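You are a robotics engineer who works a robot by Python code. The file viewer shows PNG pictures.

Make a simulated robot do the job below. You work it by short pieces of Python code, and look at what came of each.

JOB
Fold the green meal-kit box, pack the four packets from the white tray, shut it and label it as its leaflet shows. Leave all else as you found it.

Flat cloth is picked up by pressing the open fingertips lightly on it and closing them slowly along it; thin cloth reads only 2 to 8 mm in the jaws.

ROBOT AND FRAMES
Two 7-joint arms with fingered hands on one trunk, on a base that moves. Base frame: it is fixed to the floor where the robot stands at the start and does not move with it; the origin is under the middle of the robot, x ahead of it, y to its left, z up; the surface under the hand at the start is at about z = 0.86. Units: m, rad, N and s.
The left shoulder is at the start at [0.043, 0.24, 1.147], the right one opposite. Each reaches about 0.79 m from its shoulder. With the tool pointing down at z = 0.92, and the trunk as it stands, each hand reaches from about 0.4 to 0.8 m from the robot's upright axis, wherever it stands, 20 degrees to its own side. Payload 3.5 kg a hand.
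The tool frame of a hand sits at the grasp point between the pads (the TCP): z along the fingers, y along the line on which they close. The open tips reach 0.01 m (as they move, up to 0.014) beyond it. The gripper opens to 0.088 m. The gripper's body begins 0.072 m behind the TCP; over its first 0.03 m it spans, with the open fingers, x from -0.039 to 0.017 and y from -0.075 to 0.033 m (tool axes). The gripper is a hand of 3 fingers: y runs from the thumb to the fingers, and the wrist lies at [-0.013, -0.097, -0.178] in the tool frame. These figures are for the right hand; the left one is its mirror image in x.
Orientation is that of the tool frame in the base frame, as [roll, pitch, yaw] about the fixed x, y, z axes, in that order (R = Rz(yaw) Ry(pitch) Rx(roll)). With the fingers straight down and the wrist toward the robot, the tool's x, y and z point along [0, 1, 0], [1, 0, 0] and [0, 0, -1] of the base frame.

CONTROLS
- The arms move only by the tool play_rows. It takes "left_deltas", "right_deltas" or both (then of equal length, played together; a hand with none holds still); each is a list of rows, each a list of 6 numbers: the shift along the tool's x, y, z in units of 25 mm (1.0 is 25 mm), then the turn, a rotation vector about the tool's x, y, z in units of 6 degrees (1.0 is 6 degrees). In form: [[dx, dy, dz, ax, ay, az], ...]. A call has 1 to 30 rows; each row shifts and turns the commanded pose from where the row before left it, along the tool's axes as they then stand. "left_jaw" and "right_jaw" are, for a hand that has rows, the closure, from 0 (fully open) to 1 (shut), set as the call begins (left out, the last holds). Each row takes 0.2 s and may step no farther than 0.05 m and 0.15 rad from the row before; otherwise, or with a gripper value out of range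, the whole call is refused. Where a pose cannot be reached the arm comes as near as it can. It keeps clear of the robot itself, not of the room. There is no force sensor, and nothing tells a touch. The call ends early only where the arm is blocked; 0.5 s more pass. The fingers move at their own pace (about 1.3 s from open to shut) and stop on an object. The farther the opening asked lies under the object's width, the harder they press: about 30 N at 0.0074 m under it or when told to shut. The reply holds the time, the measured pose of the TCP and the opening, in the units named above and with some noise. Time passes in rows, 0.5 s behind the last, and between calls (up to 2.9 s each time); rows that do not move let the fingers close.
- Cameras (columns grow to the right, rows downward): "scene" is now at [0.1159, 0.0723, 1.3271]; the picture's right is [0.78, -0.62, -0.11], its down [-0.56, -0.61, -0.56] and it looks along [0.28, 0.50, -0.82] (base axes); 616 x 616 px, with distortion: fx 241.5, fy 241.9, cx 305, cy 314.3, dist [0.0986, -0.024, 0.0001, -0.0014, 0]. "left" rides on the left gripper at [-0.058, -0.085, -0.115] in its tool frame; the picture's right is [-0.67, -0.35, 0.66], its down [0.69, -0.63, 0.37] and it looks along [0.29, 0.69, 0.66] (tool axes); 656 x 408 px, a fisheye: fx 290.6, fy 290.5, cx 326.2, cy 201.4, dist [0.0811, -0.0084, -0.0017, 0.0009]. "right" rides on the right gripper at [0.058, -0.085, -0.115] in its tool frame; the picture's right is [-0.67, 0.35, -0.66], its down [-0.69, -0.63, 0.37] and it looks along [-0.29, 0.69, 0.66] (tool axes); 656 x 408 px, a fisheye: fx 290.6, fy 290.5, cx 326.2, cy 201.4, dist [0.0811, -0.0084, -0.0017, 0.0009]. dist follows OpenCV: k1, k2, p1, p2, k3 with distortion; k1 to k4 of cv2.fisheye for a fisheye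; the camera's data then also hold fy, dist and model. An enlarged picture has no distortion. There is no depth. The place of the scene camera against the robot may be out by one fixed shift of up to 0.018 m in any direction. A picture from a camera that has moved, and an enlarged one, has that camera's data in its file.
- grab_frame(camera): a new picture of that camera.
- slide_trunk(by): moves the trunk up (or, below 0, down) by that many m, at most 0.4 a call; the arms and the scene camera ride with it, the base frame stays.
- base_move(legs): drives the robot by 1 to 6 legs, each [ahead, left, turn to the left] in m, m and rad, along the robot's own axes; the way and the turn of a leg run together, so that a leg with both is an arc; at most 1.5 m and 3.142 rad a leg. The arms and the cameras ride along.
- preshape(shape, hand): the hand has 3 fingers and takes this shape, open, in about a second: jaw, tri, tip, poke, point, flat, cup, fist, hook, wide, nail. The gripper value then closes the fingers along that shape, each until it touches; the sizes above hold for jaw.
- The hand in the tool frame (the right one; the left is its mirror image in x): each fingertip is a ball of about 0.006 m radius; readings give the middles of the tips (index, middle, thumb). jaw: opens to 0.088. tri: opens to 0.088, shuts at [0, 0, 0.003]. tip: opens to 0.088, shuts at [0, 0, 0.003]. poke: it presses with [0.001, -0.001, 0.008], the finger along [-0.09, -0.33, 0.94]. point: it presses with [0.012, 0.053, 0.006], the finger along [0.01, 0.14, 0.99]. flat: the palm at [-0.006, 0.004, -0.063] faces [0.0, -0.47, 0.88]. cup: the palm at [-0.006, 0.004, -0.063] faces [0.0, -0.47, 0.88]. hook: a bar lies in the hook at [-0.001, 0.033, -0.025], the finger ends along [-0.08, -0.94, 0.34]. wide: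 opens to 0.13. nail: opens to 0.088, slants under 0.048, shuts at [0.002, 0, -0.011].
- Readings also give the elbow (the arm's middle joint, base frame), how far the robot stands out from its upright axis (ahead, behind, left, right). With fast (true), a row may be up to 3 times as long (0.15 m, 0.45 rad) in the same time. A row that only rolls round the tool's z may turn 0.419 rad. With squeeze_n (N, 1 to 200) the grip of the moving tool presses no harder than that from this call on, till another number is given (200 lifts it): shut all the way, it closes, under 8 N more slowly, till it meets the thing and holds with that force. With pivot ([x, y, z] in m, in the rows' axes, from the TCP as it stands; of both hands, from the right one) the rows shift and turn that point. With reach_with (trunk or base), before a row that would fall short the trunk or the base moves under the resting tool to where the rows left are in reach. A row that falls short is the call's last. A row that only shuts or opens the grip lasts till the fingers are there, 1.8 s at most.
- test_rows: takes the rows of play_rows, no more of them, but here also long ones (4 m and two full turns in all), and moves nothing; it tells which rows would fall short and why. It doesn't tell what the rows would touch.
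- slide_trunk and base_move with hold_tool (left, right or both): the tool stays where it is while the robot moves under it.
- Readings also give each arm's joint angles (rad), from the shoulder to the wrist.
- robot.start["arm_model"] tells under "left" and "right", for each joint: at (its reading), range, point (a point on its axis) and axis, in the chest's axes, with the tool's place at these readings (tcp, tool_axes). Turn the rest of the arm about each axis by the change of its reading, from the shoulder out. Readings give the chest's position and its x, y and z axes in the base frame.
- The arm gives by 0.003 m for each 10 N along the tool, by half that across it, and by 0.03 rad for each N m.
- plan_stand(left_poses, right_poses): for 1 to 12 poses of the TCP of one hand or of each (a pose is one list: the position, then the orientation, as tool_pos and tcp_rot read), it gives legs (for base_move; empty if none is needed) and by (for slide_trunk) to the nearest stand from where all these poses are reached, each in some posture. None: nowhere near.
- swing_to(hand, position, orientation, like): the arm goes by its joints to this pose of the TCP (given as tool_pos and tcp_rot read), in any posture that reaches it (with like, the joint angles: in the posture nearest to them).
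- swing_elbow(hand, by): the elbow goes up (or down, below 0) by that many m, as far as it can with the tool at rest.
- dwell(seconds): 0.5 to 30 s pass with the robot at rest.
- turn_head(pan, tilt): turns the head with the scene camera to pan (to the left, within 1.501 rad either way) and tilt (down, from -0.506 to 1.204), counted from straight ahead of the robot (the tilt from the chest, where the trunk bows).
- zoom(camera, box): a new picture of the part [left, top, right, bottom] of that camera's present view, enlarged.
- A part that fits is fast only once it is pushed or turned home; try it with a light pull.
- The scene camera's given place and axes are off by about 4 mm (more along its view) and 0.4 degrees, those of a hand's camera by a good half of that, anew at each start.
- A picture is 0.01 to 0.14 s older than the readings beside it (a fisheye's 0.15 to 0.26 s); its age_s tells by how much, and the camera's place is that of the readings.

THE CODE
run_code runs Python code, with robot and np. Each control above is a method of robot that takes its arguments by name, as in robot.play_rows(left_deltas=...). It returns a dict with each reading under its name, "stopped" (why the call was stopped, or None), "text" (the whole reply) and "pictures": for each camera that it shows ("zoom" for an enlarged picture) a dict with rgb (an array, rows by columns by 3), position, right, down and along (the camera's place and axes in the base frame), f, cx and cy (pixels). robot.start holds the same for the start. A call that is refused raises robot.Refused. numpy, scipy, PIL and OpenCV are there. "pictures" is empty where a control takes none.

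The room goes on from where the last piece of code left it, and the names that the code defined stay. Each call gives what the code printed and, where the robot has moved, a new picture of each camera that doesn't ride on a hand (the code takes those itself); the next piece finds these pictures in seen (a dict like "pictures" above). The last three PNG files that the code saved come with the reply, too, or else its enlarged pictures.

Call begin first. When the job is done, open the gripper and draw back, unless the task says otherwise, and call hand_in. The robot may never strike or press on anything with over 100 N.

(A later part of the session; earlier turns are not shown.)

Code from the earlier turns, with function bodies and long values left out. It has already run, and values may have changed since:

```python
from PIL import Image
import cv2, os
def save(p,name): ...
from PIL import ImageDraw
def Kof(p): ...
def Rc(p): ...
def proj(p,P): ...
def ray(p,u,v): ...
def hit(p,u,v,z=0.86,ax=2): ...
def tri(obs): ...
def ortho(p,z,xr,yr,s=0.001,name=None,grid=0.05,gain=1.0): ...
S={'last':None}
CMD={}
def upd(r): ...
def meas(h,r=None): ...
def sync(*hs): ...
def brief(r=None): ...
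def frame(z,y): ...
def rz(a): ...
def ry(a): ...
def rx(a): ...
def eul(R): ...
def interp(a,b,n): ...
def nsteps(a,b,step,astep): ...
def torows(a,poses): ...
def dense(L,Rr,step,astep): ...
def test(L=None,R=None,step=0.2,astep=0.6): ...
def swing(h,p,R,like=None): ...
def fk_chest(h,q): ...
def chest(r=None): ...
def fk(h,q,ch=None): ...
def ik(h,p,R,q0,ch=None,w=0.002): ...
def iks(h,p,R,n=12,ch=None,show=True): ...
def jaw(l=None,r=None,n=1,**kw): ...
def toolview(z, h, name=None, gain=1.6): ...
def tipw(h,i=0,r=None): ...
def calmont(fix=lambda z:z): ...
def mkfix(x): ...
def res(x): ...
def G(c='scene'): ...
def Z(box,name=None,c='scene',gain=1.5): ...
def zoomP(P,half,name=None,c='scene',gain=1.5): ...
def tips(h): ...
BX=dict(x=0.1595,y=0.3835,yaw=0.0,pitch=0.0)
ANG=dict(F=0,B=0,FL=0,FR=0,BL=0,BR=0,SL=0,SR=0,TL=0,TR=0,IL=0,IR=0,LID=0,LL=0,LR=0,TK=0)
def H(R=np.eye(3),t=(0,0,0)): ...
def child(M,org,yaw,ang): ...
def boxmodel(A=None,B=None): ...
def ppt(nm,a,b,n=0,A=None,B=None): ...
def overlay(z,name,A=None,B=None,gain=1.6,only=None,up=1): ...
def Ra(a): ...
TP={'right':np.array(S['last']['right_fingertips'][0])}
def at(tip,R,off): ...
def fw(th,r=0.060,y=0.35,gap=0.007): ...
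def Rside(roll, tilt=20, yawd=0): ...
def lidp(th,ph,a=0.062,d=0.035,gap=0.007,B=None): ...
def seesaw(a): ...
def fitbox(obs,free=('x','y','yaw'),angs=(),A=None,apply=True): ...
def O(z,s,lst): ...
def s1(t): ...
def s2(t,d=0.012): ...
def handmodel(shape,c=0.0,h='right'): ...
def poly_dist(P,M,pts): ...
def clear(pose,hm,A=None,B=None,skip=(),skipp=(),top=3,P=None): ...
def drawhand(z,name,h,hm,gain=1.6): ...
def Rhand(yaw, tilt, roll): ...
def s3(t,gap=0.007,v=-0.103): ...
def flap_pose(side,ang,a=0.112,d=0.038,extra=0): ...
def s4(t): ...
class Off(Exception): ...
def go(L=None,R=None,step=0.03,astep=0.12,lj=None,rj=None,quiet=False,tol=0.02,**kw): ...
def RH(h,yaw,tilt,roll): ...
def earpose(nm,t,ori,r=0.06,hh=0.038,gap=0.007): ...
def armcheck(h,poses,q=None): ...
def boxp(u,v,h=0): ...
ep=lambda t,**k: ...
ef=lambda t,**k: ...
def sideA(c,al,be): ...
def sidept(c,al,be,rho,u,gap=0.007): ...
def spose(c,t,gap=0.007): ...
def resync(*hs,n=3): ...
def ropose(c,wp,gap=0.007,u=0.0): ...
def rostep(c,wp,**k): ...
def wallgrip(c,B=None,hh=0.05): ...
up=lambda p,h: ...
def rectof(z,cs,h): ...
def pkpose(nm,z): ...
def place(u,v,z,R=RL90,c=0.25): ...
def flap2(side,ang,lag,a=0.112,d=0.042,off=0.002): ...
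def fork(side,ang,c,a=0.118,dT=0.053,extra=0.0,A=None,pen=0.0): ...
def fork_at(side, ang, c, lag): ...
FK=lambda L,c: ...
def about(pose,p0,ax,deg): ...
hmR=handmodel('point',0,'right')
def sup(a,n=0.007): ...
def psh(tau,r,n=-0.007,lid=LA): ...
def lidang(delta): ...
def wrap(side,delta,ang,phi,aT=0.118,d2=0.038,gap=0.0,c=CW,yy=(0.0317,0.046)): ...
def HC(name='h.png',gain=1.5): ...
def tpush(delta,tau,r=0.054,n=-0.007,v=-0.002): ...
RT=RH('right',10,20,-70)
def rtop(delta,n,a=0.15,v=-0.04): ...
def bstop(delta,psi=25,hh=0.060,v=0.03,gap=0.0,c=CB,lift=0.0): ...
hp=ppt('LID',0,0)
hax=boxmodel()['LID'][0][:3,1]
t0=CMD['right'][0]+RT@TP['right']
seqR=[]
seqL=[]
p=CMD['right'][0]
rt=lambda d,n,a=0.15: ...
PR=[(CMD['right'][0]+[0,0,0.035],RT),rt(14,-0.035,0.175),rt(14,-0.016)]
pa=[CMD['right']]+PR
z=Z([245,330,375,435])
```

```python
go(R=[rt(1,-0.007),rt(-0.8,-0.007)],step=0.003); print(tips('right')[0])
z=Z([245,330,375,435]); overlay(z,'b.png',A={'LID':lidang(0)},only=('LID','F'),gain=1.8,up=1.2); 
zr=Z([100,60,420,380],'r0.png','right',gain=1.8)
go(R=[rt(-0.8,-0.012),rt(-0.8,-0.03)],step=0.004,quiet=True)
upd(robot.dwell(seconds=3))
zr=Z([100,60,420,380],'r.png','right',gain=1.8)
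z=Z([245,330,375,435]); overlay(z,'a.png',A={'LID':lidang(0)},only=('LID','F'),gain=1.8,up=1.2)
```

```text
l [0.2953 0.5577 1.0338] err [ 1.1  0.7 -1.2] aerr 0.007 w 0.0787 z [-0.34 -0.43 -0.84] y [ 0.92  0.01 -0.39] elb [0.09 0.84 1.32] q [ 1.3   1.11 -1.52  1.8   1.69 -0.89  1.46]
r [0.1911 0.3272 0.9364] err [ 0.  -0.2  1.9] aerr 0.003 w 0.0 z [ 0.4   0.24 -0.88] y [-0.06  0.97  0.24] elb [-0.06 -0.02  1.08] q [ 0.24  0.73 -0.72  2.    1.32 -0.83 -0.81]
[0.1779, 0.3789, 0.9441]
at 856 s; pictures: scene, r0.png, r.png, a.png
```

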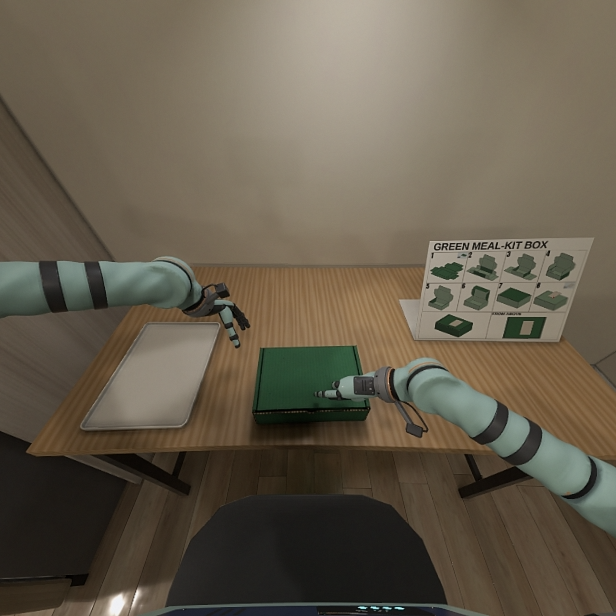

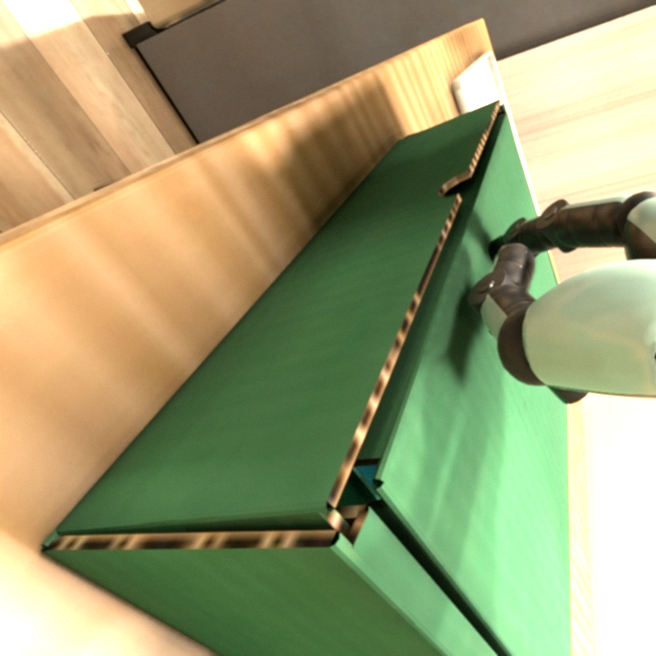

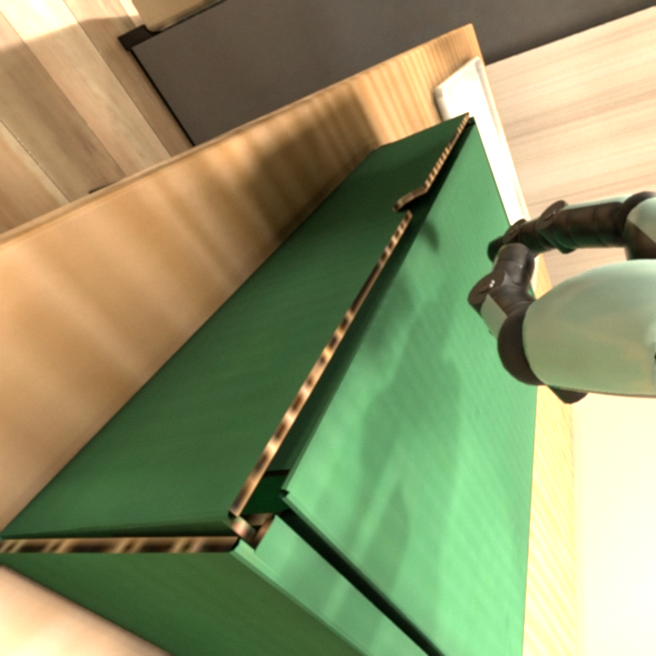

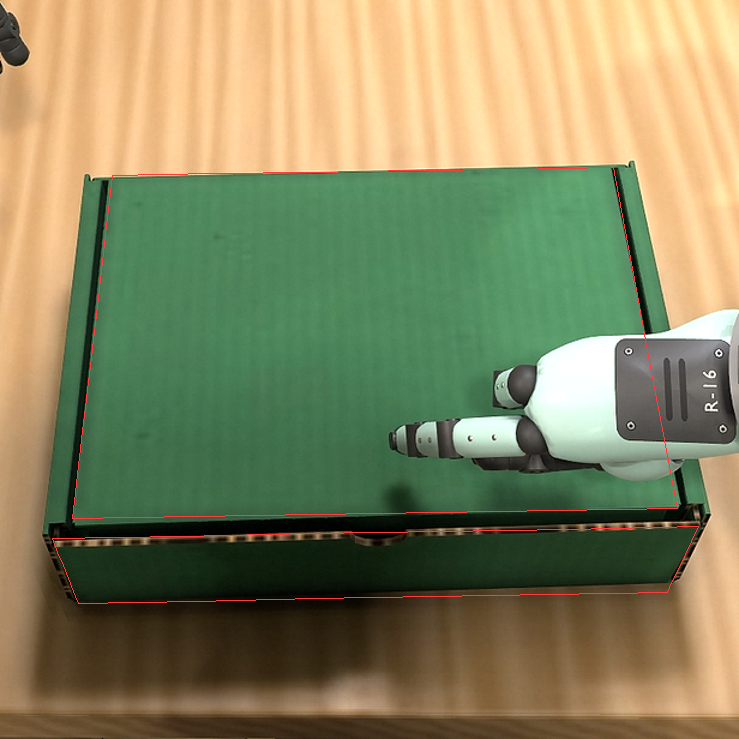

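```python
ANG.update(LID=lidang(0),TK=87)
RC=RH('right',20,50,-50); LC=RH('left',20,50,-50)
go(R=[up(CMD['right'],0.06),(np.array([0.2,0.16,1.08]),RC)],L=[up(CMD['left'],0.02),(np.array([0.2,0.63,1.08]),LC)],step=0.03,astep=0.12)
z=Z([235,315,385,465]); overlay(z,'a.png',only=('LID','F'),gain=1.6,up=1.5)
upd(robot.turn_head(pan=-1.0,tilt=0.6)); p=G(); Image.fromarray(np.clip(p['rgb']*1.6,0,255).astype(np.uint8)).resize((924,924)).save('b.png')
upd(robot.turn_head(pan=-1.5,tilt=0.8)); p=G(); Image.fromarray(np.clip(p['rgb']*1.6,0,255).astype(np.uint8)).resize((924,924)).save('c.png'); pc=p
print(S['last']['text'])
```

```text
l [0.1984 0.6305 1.079 ] err [-1.6  0.5 -1. ] aerr 0.009 w 0.0786 z [ 0.61 -0.21 -0.76] y [ 0.21 -0.88  0.42] elb [-0.12  0.94  1.3 ] q [ 0.16  1.56 -0.65  2.31 -0.4  -0.    1.04]
r [0.1985 0.1613 1.0803] err [-1.5  1.3  0.3] aerr 0.002 w 0.0 z [ 0.6   0.23 -0.77] y [0.18 0.89 0.41] elb [-0.16 -0.11  1.19] q [-0.2   1.16 -0.08  2.27  1.79 -0.57 -1.03]
t: 862.6
left_tool_pos: [0.1981, 0.6304, 1.0791]
left_tcp_rot: [2.64, -0.517, 0.501]
left_width: 0.0786
left_shape: jaw
left_fingertips: [[-0.0056, 0.0446, 0.0031], [0.0097, 0.045, 0.0045], [-0.0003, -0.0453, 0.0028]]
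left_joint angles: [0.159, 1.56, -0.654, 2.314, -0.396, -0.005, 1.04]
left_elbow: [-0.1164, 0.941, 1.2962]
right_tool_pos: [0.1981, 0.1614, 1.0805]
right_tcp_rot: [2.648, 0.514, 2.68]
right_width: 0.0
right_shape: point
right_fingertips: [[0.0112, 0.0527, 0.0003], [-0.0078, -0.0064, -0.0486], [0.0151, 0.0265, -0.0226]]
right_joint angles: [-0.201, 1.161, -0.077, 2.269, 1.794, -0.571, -1.025]
right_elbow: [-0.1648, -0.1128, 1.1853]
trunk travel left (down, up): [-0.384, 0.071]
robot x, y, heading: [-0.1669, 0.4035, 0.006]
stands out: [0.396, 0.249, 0.606, 0.593]
chest position: [-0.1919, 0.4009, 1.3088]
chest axes: [[0.9999, 0.0076, -0.0151], [-0.0076, 1.0, 0.0], [0.0151, 0.0001, 0.9999]]
head pan, tilt: [-1.499, 0.798]
at 863 s; pictures: scene, a.png, b.png, c.png
```

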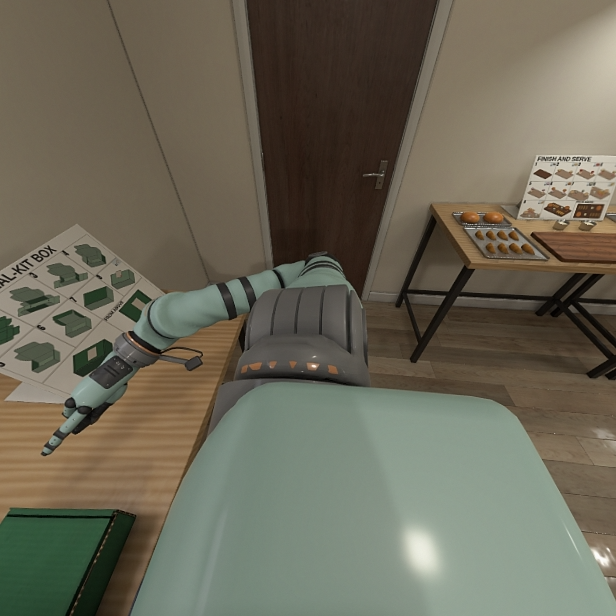

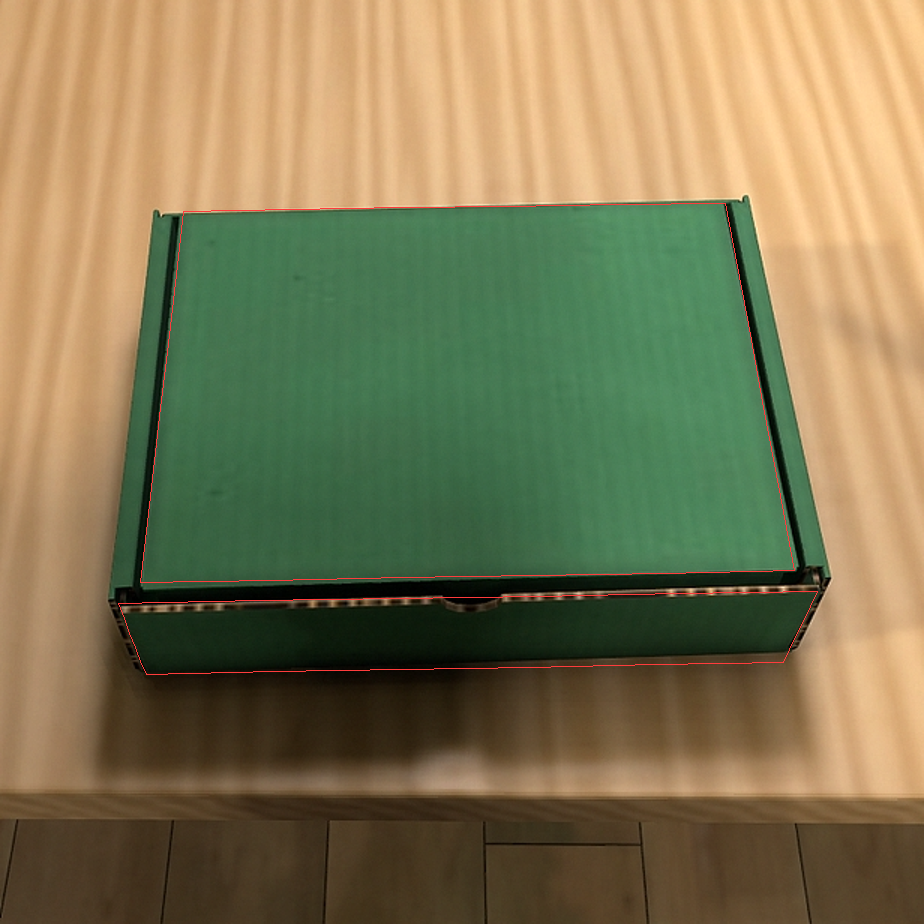

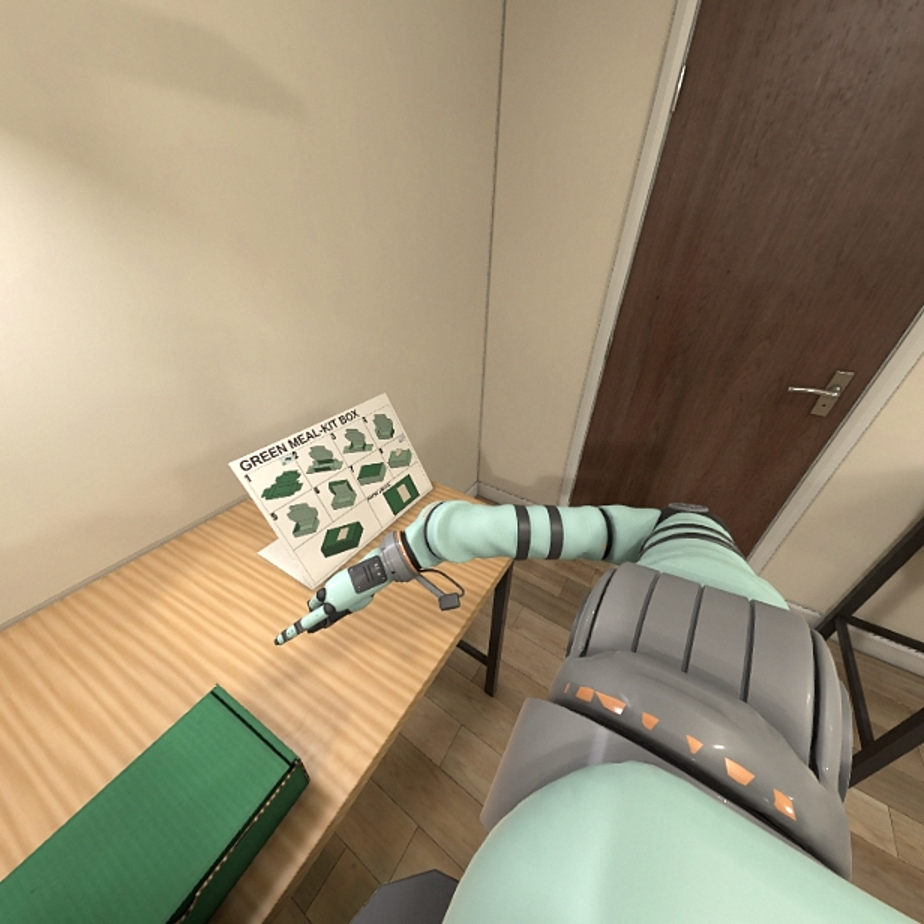

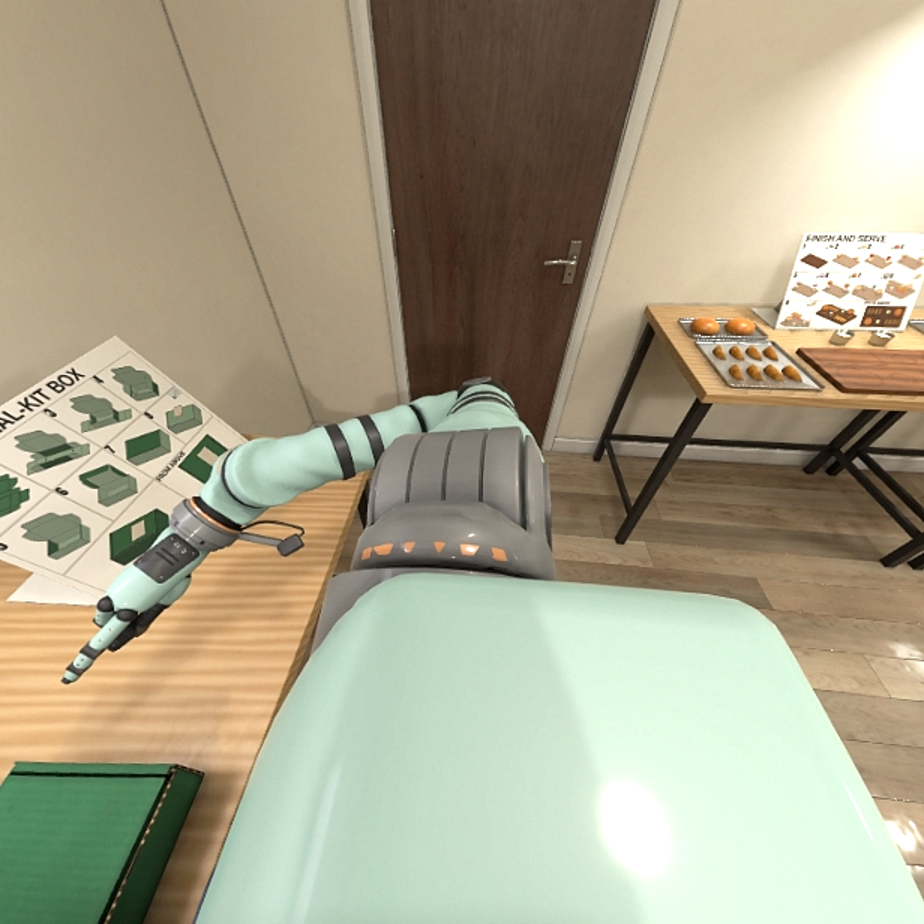

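```python
for n,(u,v),zz in(('door foot',(548,450),0),('wall foot',(590,456),0),('leg near',(621,542),0),('leg far',(597,461),0),('table corner',(705,399),0.76)):
    print(n,np.round(hit(pc,u/1.5,v/1.5,zz),3))
print(robot.start['text'][:1500])
```

```text
door foot [-0.607 -1.372  0.   ]
wall foot [-0.85 -1.34  0.  ]
leg near [-0.887 -0.742  0.   ]
leg far [-0.883 -1.3    0.   ]
table corner [-0.929 -0.821  0.76 ]
t: 0.0
left_tool_pos: [0.3276, 0.4565, 1.0721]
left_tcp_rot: [3.142, 0.0, 1.57]
left_width: 0.0875
left_shape: jaw
left_fingertips: [[-0.0055, 0.0493, 0.0023], [0.0087, 0.0494, 0.0028], [0.0, -0.0498, 0.001]]
left_joint angles: [-0.496, 1.323, 1.112, 2.229, 2.063, -1.737, 0.878]
left_elbow: [-0.0129, 0.5365, 1.1155]
right_tool_pos: [0.4605, 0.0834, 1.0718]
right_tcp_rot: [-3.141, 0.0, 1.572]
right_width: 0.0874
right_shape: jaw
right_fingertips: [[0.0049, 0.0493, 0.0023], [-0.0085, 0.0505, 0.0025], [0.0009, -0.0501, 0.0011]]
right_joint angles: [2.243, 0.51, -1.613, 1.738, -2.169, 1.564, -1.852]
right_elbow: [0.3303, -0.2101, 1.325]
trunk travel left (down, up): [-0.225, 0.23]
robot x, y, heading: [0.0028, -0.0012, -0.002]
stands out: [0.524, 0.233, 0.596, 0.295]
chest position: [0.0153, 0.0023, 1.1482]
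chest axes: [[0.9899, -0.0003, -0.1418], [0.0, 1.0, -0.002], [0.1418, 0.0019, 0.9899]]
head pan, tilt: [0.904, 0.881]
at 863 s; pictures: none, as the robot has not moved
```

```python
upd(robot.turn_head(pan=0,tilt=0.8))
upd(robot.preshape(shape='jaw',hand='right'))
RCd=RH('right',10,70,-10); LCd=RH('left',10,70,-10)
for h,p,R in(('left',[0.2,0.59,1.06],LCd),('right',[0.2,0.21,1.06],RCd)):
    q,e=ik(h,np.array(p),R,[-0.2,0.25,-0.1,2.1,0.2,-1.0,0.9]); print(h,e,np.round(q,2),np.round(fk(h,q)[2][3],2))
    iks(h,p,R,n=10)
```

```text
left 0.005585797734762565 [-0.08  0.06 -0.04  2.46  0.77 -1.67  0.29] [-0.16  0.66  1.01]
right 0.007054413124452907 [-0.08  0.13 -0.03  2.46  0.83 -1.66  0.31] [-0.15  0.12  1.01]
at 866 s; pictures: scene
```

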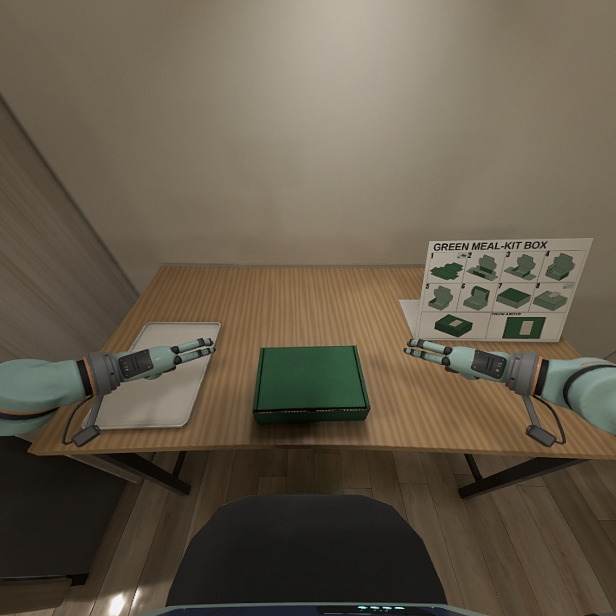

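```python
RCd=RH('right',10,58,-10); LCd=RH('left',10,58,-10)
jaw(l=0.5,r=0.5,n=2)
for h,p,R in(('left',[0.25,0.60,1.08],LCd),('right',[0.25,0.20,1.08],RCd)):
    q,e=ik(h,np.array(p),R,[-0.1,0.2,-0.1,2.2,0.6,-1.4,0.4]); print(h,round(e,4),np.round(q,2))
    swing(h,p,R,like=q)
resync('left','right',n=1); brief(); print(S['last']['stands out'])
```

```text
left 0.0 [-0.04  0.27 -0.08  2.38  0.65 -1.26  0.29]
right 0.0 [-0.05  0.31 -0.06  2.38  0.71 -1.25  0.27]
l [0.2495 0.5991 1.0806] err [0. 0. 0.] aerr 0.000 w 0.0444 z [ 0.52 -0.08 -0.85] y [ 0.8  -0.3   0.52] elb [-0.12  0.83  1.07] q [ 0.04  0.7  -0.3   2.4   0.49 -1.15  0.78]
r [0.2498 0.1998 1.0795] err [0. 0. 0.] aerr 0.000 w 0.0445 z [ 0.52  0.11 -0.85] y [0.79 0.34 0.52] elb [-0.12 -0.04  1.09] q [ 0.03  0.77 -0.29  2.4   0.52 -1.07  0.77]
[0.458, 0.249, 0.499, 0.519]
at 872 s; pictures: scene
```

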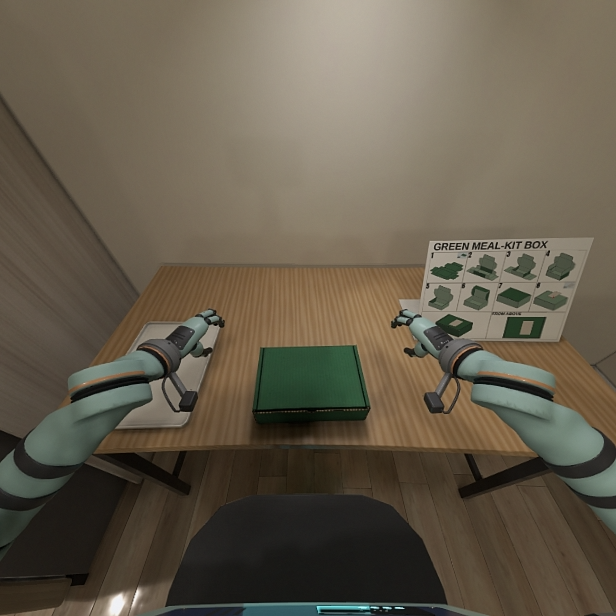

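```python
print('base front',hit(seen['scene'],310,495,0.25),hit(seen['scene'],310,495,0.35))
r=upd(robot.base_move(legs=[[-0.08,0,0],[0,-0.62,0]])); resync('left','right',n=1); print(r['stopped'],S['last']['robot x, y, heading'])
z=zoomP(np.array([0.44,-0.27,0.91]),42,'a.png',gain=1.5); zl=z
z2=zoomP(np.array([0.47,-0.17,0.98]),95,'b.png',gain=1.4)
```

```text
base front [0.09563347 0.38190721 0.25      ] [0.08211815 0.38349027 0.35      ]
None [-0.2419, -0.2207, 0.003]
at 876 s; pictures: scene, a.png, b.png
```

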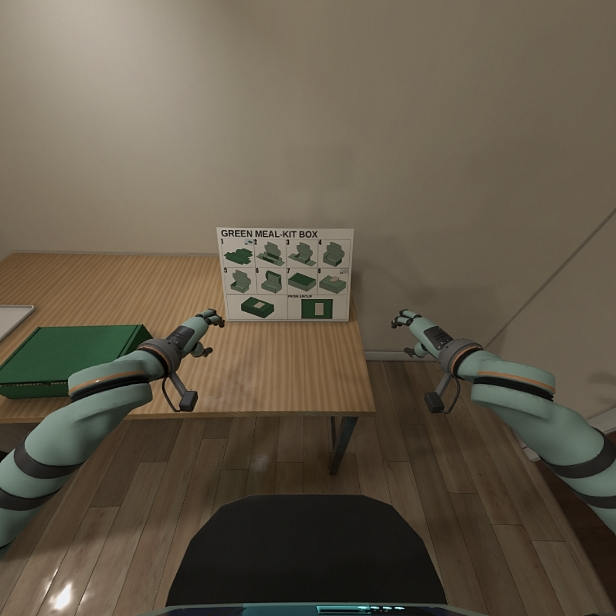

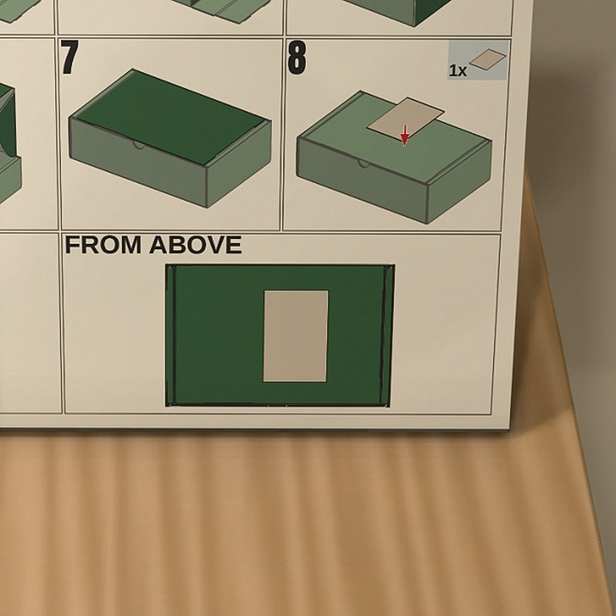

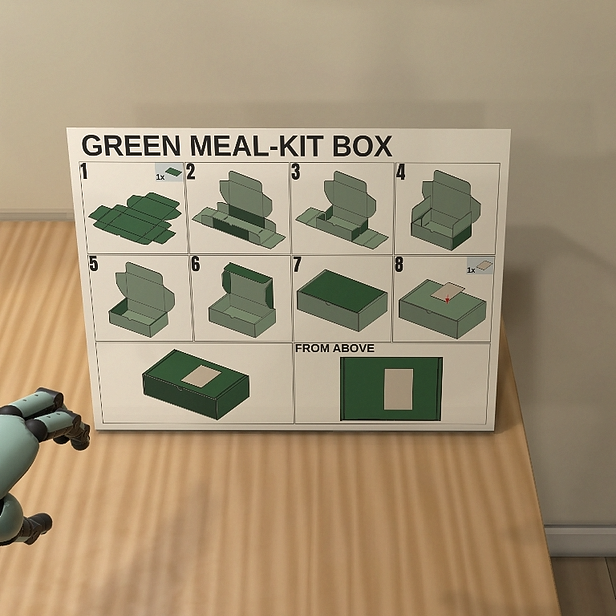

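```python
im=np.clip(zl['rgb']*1.5,0,255).astype(np.uint8)
src=np.float32([[165.3,264.3],[395.2,264.6],[389.5,408],[165.2,407]])
Wd,Hd=0.270,0.180
dst=np.float32([[0,0],[Wd,0],[Wd,Hd],[0,Hd]])*3000+40
Hm=cv2.getPerspectiveTransform(src,dst); out=cv2.warpPerspective(im,Hm,(890,620),flags=cv2.INTER_CUBIC)
Image.fromarray(out).save('a.png')
g=out.astype(float).mean(2); m=(g>130); m[:70]=0;m[-70:]=0;m[:,:70]=0;m[:,-70:]=0
ys,xs=np.nonzero(m); print('label x',(np.percentile(xs,[0.5,99.5])-40)/3000,'y',(np.percentile(ys,[0.5,99.5])-40)/3000,'centre right',(xs.mean()-40)/3000-Wd/2,'toward front',(ys.mean()-40)/3000-Hd/2)
```

```text
label x [0.118      0.19133333] y [0.03266667 0.145     ] centre right 0.019723406789755815 toward front -0.0011212582445459113
at 876 s; pictures: a.png
```

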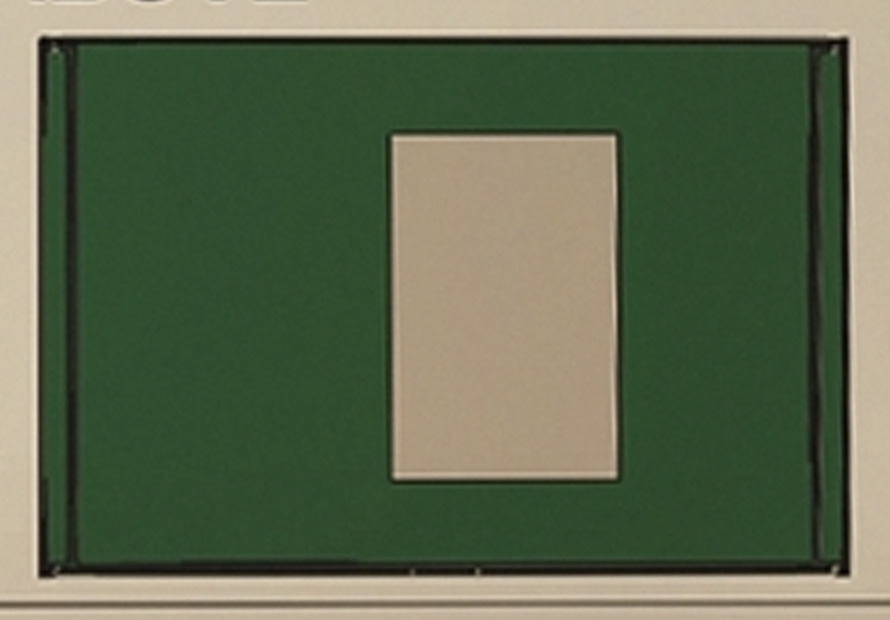

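```python
def drive(x,y,th):
    x0,y0,t0=S['last']['robot x, y, heading']; d=np.array([x-x0,y-y0]); c,s=np.cos(t0),np.sin(t0)
    legs=[]
    if np.linalg.norm(d)>0.004: legs.append([float(c*d[0]+s*d[1]),float(-s*d[0]+c*d[1]),0.0])
    if abs(th-t0)>0.01: legs.append([0,0,float(th-t0)])
    r=upd(robot.base_move(legs=legs)); resync('left','right',n=1); print(r['stopped'],S['last']['robot x, y, heading'],S['last']['stands out']); return r
r=drive(-0.23,-0.71,np.radians(55))
if not r['stopped']:
    r=drive(0.10,-0.80,np.radians(55))
```

```text
None [-0.2333, -0.7063, 0.991] [0.459, 0.26, 0.499, 0.519]
None [0.1016, -0.8069, 0.959] [0.458, 0.263, 0.499, 0.519]
at 886 s; pictures: scene
```

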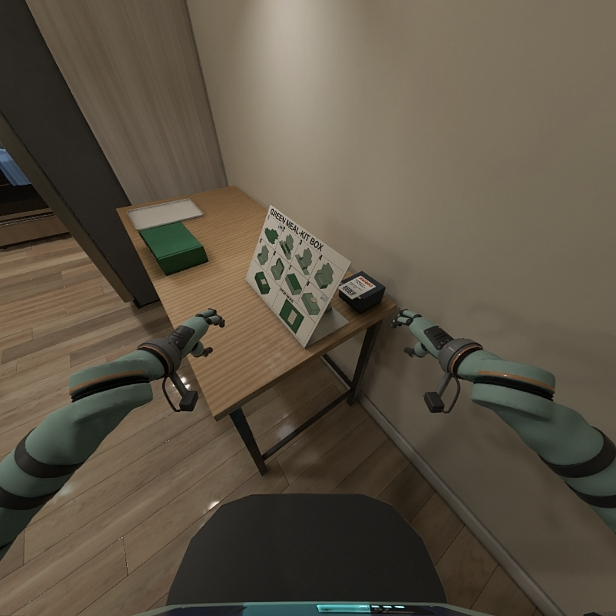

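```python
d1=Z([305,245,405,345],'a.png',gain=1.8)
r=drive(0.24,-0.80,np.radians(60))
d2=zoomP(np.array([0.66,-0.3,0.92]),52,'b.png',gain=1.8)
p=G('right'); Image.fromarray(np.clip(p['rgb']*1.6,0,255).astype(np.uint8)).save('c.png')
```

```text
None [0.2428, -0.8018, 1.05] [0.459, 0.263, 0.499, 0.519]
at 888 s; pictures: scene, a.png, b.png, c.png
```

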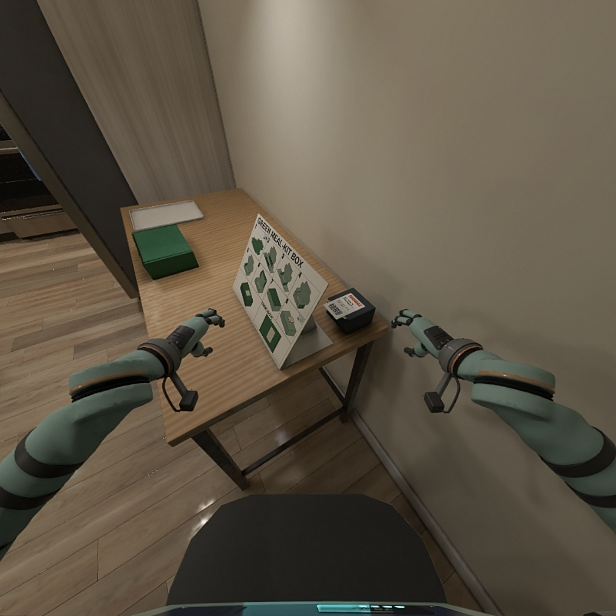

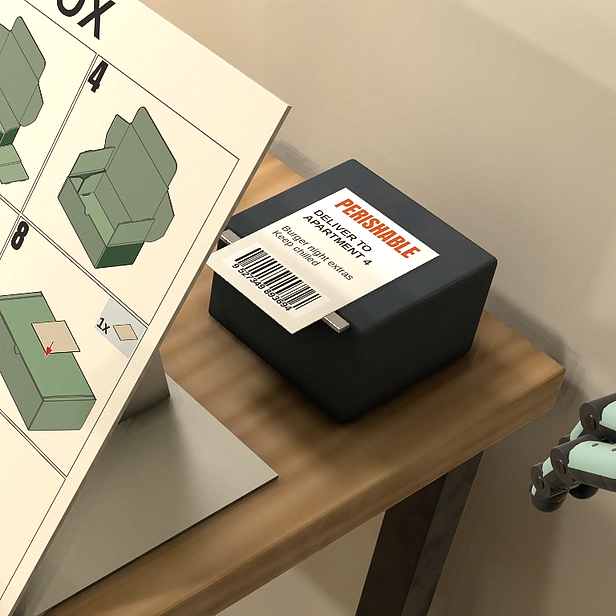

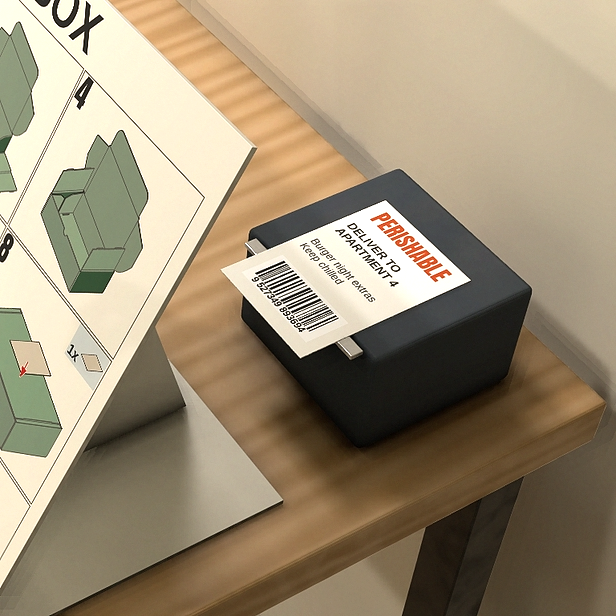

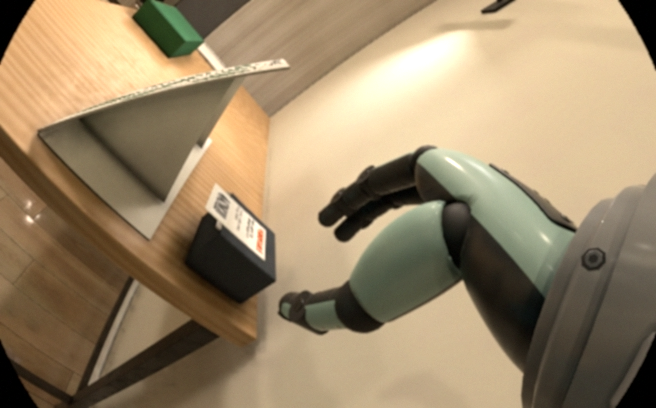

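```python
d3=Z([130,140,310,320],'c.png','right',gain=1.5)
Image.fromarray(np.clip(d2['rgb']*1.8,0,255).astype(np.uint8)).resize((1232,1232),Image.BICUBIC).save('b.png')
```

```text
at 888 s; pictures: c.png, b.png
```

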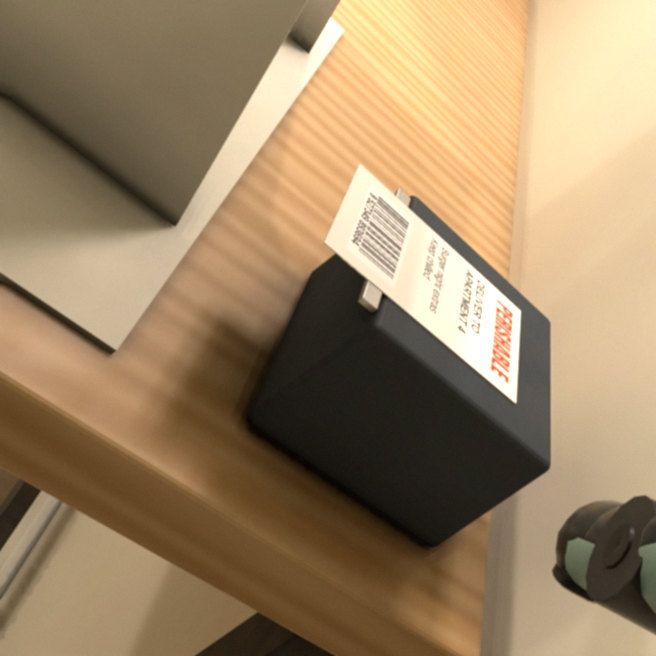

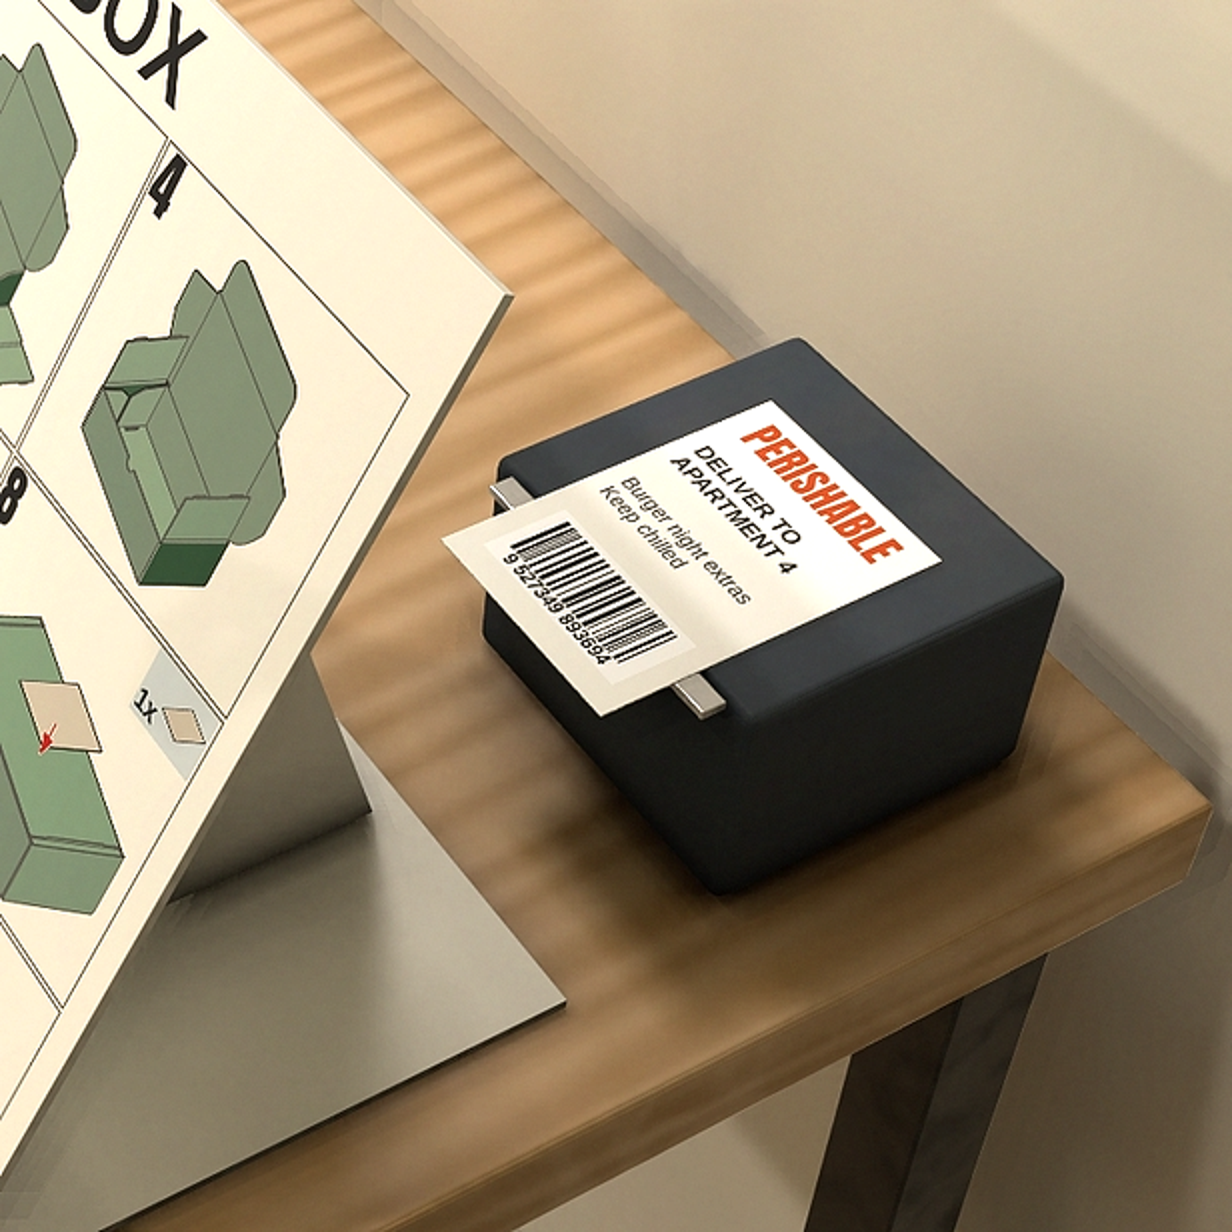

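```python
pr=G('right')
pts={'NL':((441,539),(360,165)),'NR':((602,716),(325,242)),'FR':((942,560),(516,403)),'FL':((771,401),(521,311)),'bar':((701,712),(362,298)),'blockFR':((1064,579),(549,467)),'blockNRb':((716,893),(248,420)),'foot':((566,1003),(114,352)),'fin':((371,810),(175,225))}
PT={}
for k,(a,b) in pts.items():
    X,e=tri([(d2,(a[0]+.5)/2-.5,(a[1]+.5)/2-.5),(d3,*b)]); PT[k]=X; print(k,np.round(X,4),np.round(np.array(e)*1000,1))
X,e=tri([(d2,255,146.5),(pr,288,64)]); print('leaf top',np.round(X,3),e); PT['top']=X
print('leaf bottom',hit(pr,39,131,0.862),'table corner',hit(d2,606,403,0.861))
print([round(np.linalg.norm(PT[a]-PT[b]),4) for a,b in(('NL','NR'),('NR','FR'),('FR','FL'),('FL','NL'))])
```

```text
NL [ 0.6243 -0.2597  0.9362] [0.2 0.2]
NR [ 0.6237 -0.3365  0.9372] [0.3 0.3]
FR [ 0.7385 -0.3351  0.9357] [0.1 0.1]
FL [ 0.7378 -0.26    0.9364] [0.1 0.1]
bar [ 0.6487 -0.3462  0.9341] [0.3 0.3]
blockFR [ 0.7642 -0.3561  0.9336] [0. 0.]
blockNRb [ 0.6581 -0.3546  0.8614] [0.6 0.6]
foot [ 0.6    -0.3652  0.8622] [0.6 0.6]
fin [ 0.5893 -0.2834  0.8651] [0.8 0.8]
leaf top [ 0.556 -0.369  1.128] [np.float64(0.001496432307721836), np.float64(0.0014964323077215676)]
leaf bottom [ 0.40617235 -0.35905507  0.862     ] table corner [ 0.80083915 -0.40019386  0.861     ]
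[np.float64(0.0768), np.float64(0.1147), np.float64(0.0751), np.float64(0.1135)]
at 888 s; pictures: none, as the robot has not moved
```

```python
def boxdist(W,lo,hi):
    d=np.maximum(np.maximum(np.array(lo)-W,W-np.array(hi)),0); return np.linalg.norm(d,axis=1)
def planeM(o,ex,ey):
    ex=np.array(ex,float);ex/=np.linalg.norm(ex);ey=np.array(ey,float);ey-=ex*(ex@ey);ey/=np.linalg.norm(ey); return H(np.array([ex,ey,np.cross(ex,ey)]).T,o)
LEAF=(planeM([0.406,-0.369,0.862],[0.15,0,0.266],[0,1,0]),[(0,0),(0.306,0),(0.306,0.43),(0,0.43)])
FIN=(planeM([0.406,-0.285,0.862],[1,0,0],[0,0,1]),[(0,0),(0.185,0),(0.15,0.266)])
def clr2(pose,hm):
    C,rad,nm=hm; W=pose[0]+C@pose[1].T; o=[]
    for n,d in (('table',boxdist(W,[0.1,-0.405,0.82],[0.8,1.04,0.864])),('block',boxdist(W,[0.656,-0.357,0.86],[0.765,-0.238,0.936])),('bar',boxdist(W,[0.648,-0.347,0.93],[0.657,-0.248,0.936])),('leaf',poly_dist(W,*LEAF)),('fin',poly_dist(W,*FIN))):
        d=d-rad; i=d.argmin(); o.append((round(float(d[i]),4),n,nm[i]))
    return sorted(o)
GP=np.array([0.6345,-0.320,0.938])
for psi,t in((55,25),(65,20),(70,17),(75,14),(80,10),(85,8)):
    R=Rhand(psi,t,0); print(psi,t,clr2((GP,R),handmodel('jaw',0.65,'right'))[:4])
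c0,C0=chest(); R=Rhand(75,14,0)
for dz in(0,-0.1,-0.16):
    print(dz); iks('right',GP,R,n=8,ch=(c0+[0,0,dz],C0))
```

```text
55 25 [(0.0125, 'bar', 'Mtip'), (0.0141, 'block', 'Mtip'), (0.0227, 'table', 'cam'), (0.0493, 'leaf', 'cam')]
65 20 [(0.0135, 'bar', 'Mtip'), (0.0155, 'block', 'Mtip'), (0.0162, 'table', 'cam'), (0.0528, 'fin', 'Itip')]
70 17 [(0.014, 'bar', 'Mtip'), (0.0157, 'table', 'cam'), (0.0163, 'block', 'Mtip'), (0.0521, 'fin', 'Itip')]
75 14 [(0.0138, 'bar', 'Ttip'), (0.0164, 'block', 'Ttip'), (0.017, 'table', 'cam'), (0.0517, 'fin', 'Itip')]
80 10 [(0.0135, 'bar', 'Ttip'), (0.0158, 'block', 'Ttip'), (0.0177, 'table', 'cam'), (0.0516, 'fin', 'Itip')]
85 8 [(0.0134, 'bar', 'Ttip'), (0.0156, 'block', 'Ttip'), (0.0217, 'table', 'cam'), (0.0516, 'fin', 'Itip')]
0
[ 0.8  -0.14  1.39  0.2   2.12 -1.4  -2.58] elb [ 0.53 -0.7   1.1 ] mg 0.17
[ 0.82 -0.14  1.61  0.2   1.92 -1.43 -2.58] elb [ 0.53 -0.7   1.1 ] mg 0.16
[ 0.84  0.05 -1.75  0.2  -0.92 -1.45 -2.78] elb [ 0.53 -0.7   1.1 ] mg 0.16
-0.1
[ 0.4   0.02 -0.19  1.12 -0.02  0.57 -0.17] elb [ 0.52 -0.79  0.94] mg 0.42
[ 0.45  0.18 -0.44  1.13  0.5   0.65 -0.5 ] elb [ 0.56 -0.79  0.95] mg 0.58
[ 0.46 -0.35  0.48  1.13  2.29 -0.79 -2.3 ] elb [ 0.44 -0.74  0.96] mg 0.05
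[ 0.88  0.52 -1.44  1.15 -0.98 -1.33  2.91] elb [ 0.66 -0.74  1.04] mg 0.09
[ 1.26  0.42 -2.18  1.14 -0.18 -1.82 -2.95] elb [ 0.64 -0.67  1.12] mg 0.05
-0.16
[ 0.38  0.01 -0.15  1.36  0.    0.31 -0.07] elb [ 0.52 -0.79  0.88] mg 0.42
[ 0.42  0.17 -0.35  1.36  0.66  0.39 -0.6 ] elb [ 0.56 -0.8   0.89] mg 0.57
[ 0.42 -0.35  0.35  1.36  2.07 -0.58 -2.1 ] elb [ 0.43 -0.75  0.89] mg 0.05
[ 0.93  0.64 -1.38  1.38 -0.89 -1.26  2.73] elb [ 0.69 -0.75  1.01] mg 0.28
[ 1.45  0.5  -2.25  1.37 -0.04 -1.88 -2.95] elb [ 0.66 -0.66  1.12] mg 0.05
at 888 s; pictures: none, as the robot has not moved
```

```python
r=upd(robot.slide_trunk(by=-0.10)); resync('left','right',n=1); brief()
RG=Rhand(76,13,0); hd=np.array([np.cos(np.radians(76)),np.sin(np.radians(76)),0])
PR=[(GP-0.14*hd+[0,0,0.03],RG),(GP-0.07*hd+[0,0,0.003],RG),(GP-0.035*hd,RG),(GP,RG)]
hmG=handmodel('jaw',0.6,'right'); pa=[CMD['right']]+PR
print([min(clr2(q,hmG)[0] for q in interp(pa[i],pa[i+1],12)) for i in range(4)])
r=test(R=PR+[up(PR[-1],0.04)])
if 'every row' in r['text']:
    go(R=PR[:1],step=0.02,astep=0.08,rj=0.6)
    d2=zoomP(np.array([0.63,-0.35,0.92]),75,'b.png',gain=1.8)
    p=G('right'); Image.fromarray(np.clip(p['rgb']*1.6,0,255).astype(np.uint8)).save('c.png')
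```

```text
l [ 0.284  -0.3434  0.9805] err [0. 0. 0.] aerr 0.000 w 0.0444 z [ 0.33  0.41 -0.85] y [0.66 0.54 0.52] elb [-0.08 -0.56  0.95] q [ 0.01  0.6  -0.22  2.46  0.52 -1.2   0.67]
r [ 0.6283 -0.5453  0.9795] err [0. 0. 0.] aerr 0.000 w 0.0445 z [ 0.17  0.5  -0.85] y [0.11 0.85 0.52] elb [ 0.64 -0.98  0.97] q [ 0.    0.71 -0.22  2.46  0.55 -1.11  0.7 ]
[(0.0908, 'table', 'Ttip'), (0.0397, 'block', 'Mtip'), (0.0195, 'bar', 'Mtip'), (0.0154, 'bar', 'Ttip')]
every row is in reach
right fingertips at the last pose, as now bent (base frame): [[0.631, -0.309, 1.006], [0.645, -0.313, 1.006], [0.633, -0.323, 0.95]]
l [ 0.2831 -0.3433  0.9796] err [-0.9  0.1 -0.9] aerr 0.000 w 0.0444 z [ 0.33  0.41 -0.85] y [0.66 0.54 0.52] elb [-0.08 -0.56  0.95] q [ 0.01  0.6  -0.22  2.46  0.52 -1.2   0.67]
r [ 0.6005 -0.4554  0.9677] err [-0.1  0.4 -0.3] aerr 0.006 w 0.0362 z [ 0.23  0.95 -0.22] y [0.05 0.22 0.97] elb [ 0.47 -0.92  0.9 ] q [-0.08  0.07 -0.2   1.88 -0.32  0.35  0.22]
at 893 s; pictures: scene, b.png, c.png
```

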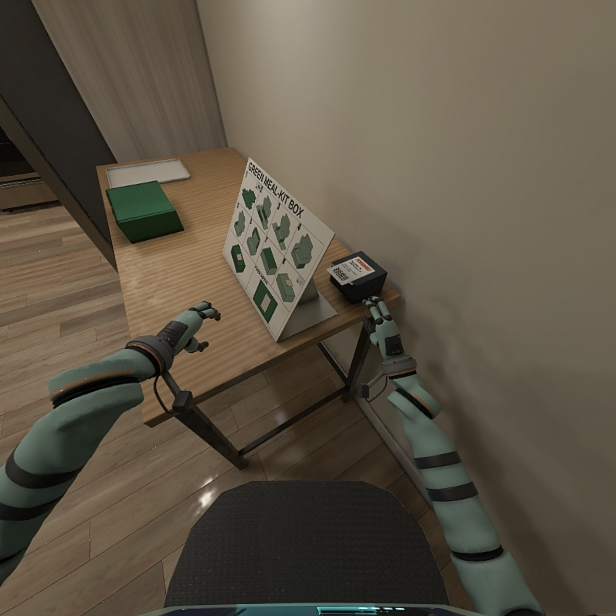

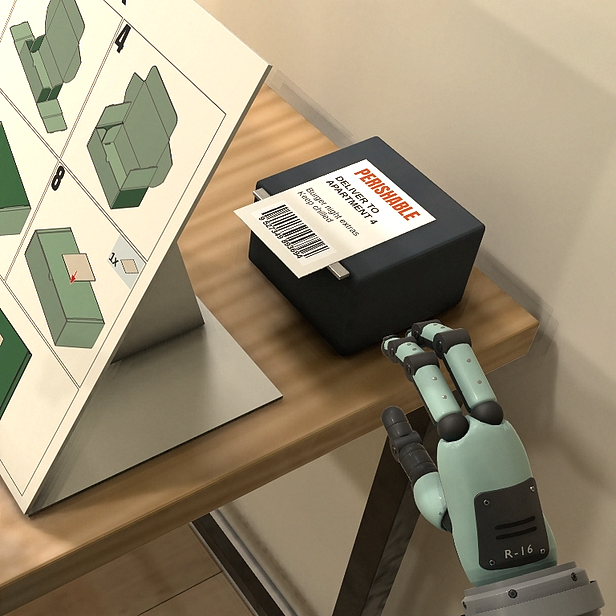

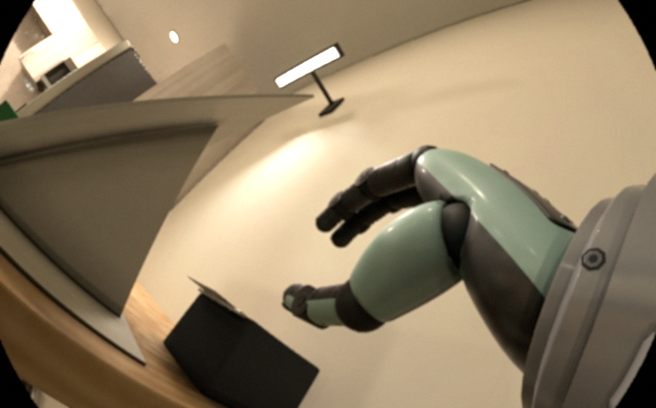

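```python
print('table edge',np.round(hit(d2,200,502,0.861),3),np.round(hit(d2,360,411,0.861),3),np.round(hit(d2,540,319,0.861),3))
print('label',[np.round(hit(d2,u,v,0.9365),4) for u,v in((232,209),(298,277),(435,210),(366,159))])
go(R=PR[1:3],step=0.012)
def mark(z,name,P,gain=1.6,up=1.0,closed=True,h=None,hm=None):
    I=Image.fromarray(np.clip(z['rgb']*gain,0,255).astype(np.uint8))
    if up!=1: I=I.resize((int(I.width*up),int(I.height*up)),Image.BICUBIC)
    D=ImageDraw.Draw(I); P=list(P); W=np.array(P+P[:1] if closed else P)
    W=np.vstack([np.linspace(W[i],W[i+1],6) for i in range(len(W)-1)])
    D.line([tuple((q+0.5)*up-0.5) for q in proj(z,W)],fill=(255,0,0),width=1); I.save(name)
LP=[PT[k] for k in('NL','NR','FR','FL')]
d3=Z([190,140,400,350],None,'right'); mark(d3,'c.png',LP,up=1.3)
d2=zoomP(np.array([0.62,-0.35,0.92]),65); mark(d2,'b.png',LP,up=1.3)
print(tips('right'))
```

```text
table edge [ 0.509 -0.408  0.861] [ 0.639 -0.4    0.861] [ 0.804 -0.398  0.861]
label [array([ 0.6251, -0.2579,  0.9365]), array([ 0.6247, -0.335 ,  0.9365]), array([ 0.7439, -0.3283,  0.9365]), array([ 0.7383, -0.2602,  0.9365])]
l [ 0.2829 -0.3436  0.9798] err [-1.1 -0.2 -0.7] aerr 0.002 w 0.0444 z [ 0.33  0.41 -0.85] y [0.66 0.54 0.52] elb [-0.09 -0.56  0.95] q [ 0.01  0.6  -0.22  2.47  0.52 -1.2   0.67]
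r [ 0.6237 -0.3493  0.939 ] err [-2.3  4.7  1. ] aerr 0.005 w 0.0362 z [ 0.23  0.95 -0.22] y [0.06 0.22 0.97] elb [ 0.49 -0.82  0.91] q [ 0.26 -0.03 -0.11  1.41 -0.34  0.5   0.11]
[[0.6207, -0.3397, 0.962], [0.6344, -0.3424, 0.9616], [0.6232, -0.3531, 0.9141]]
at 896 s; pictures: scene, c.png, b.png
```

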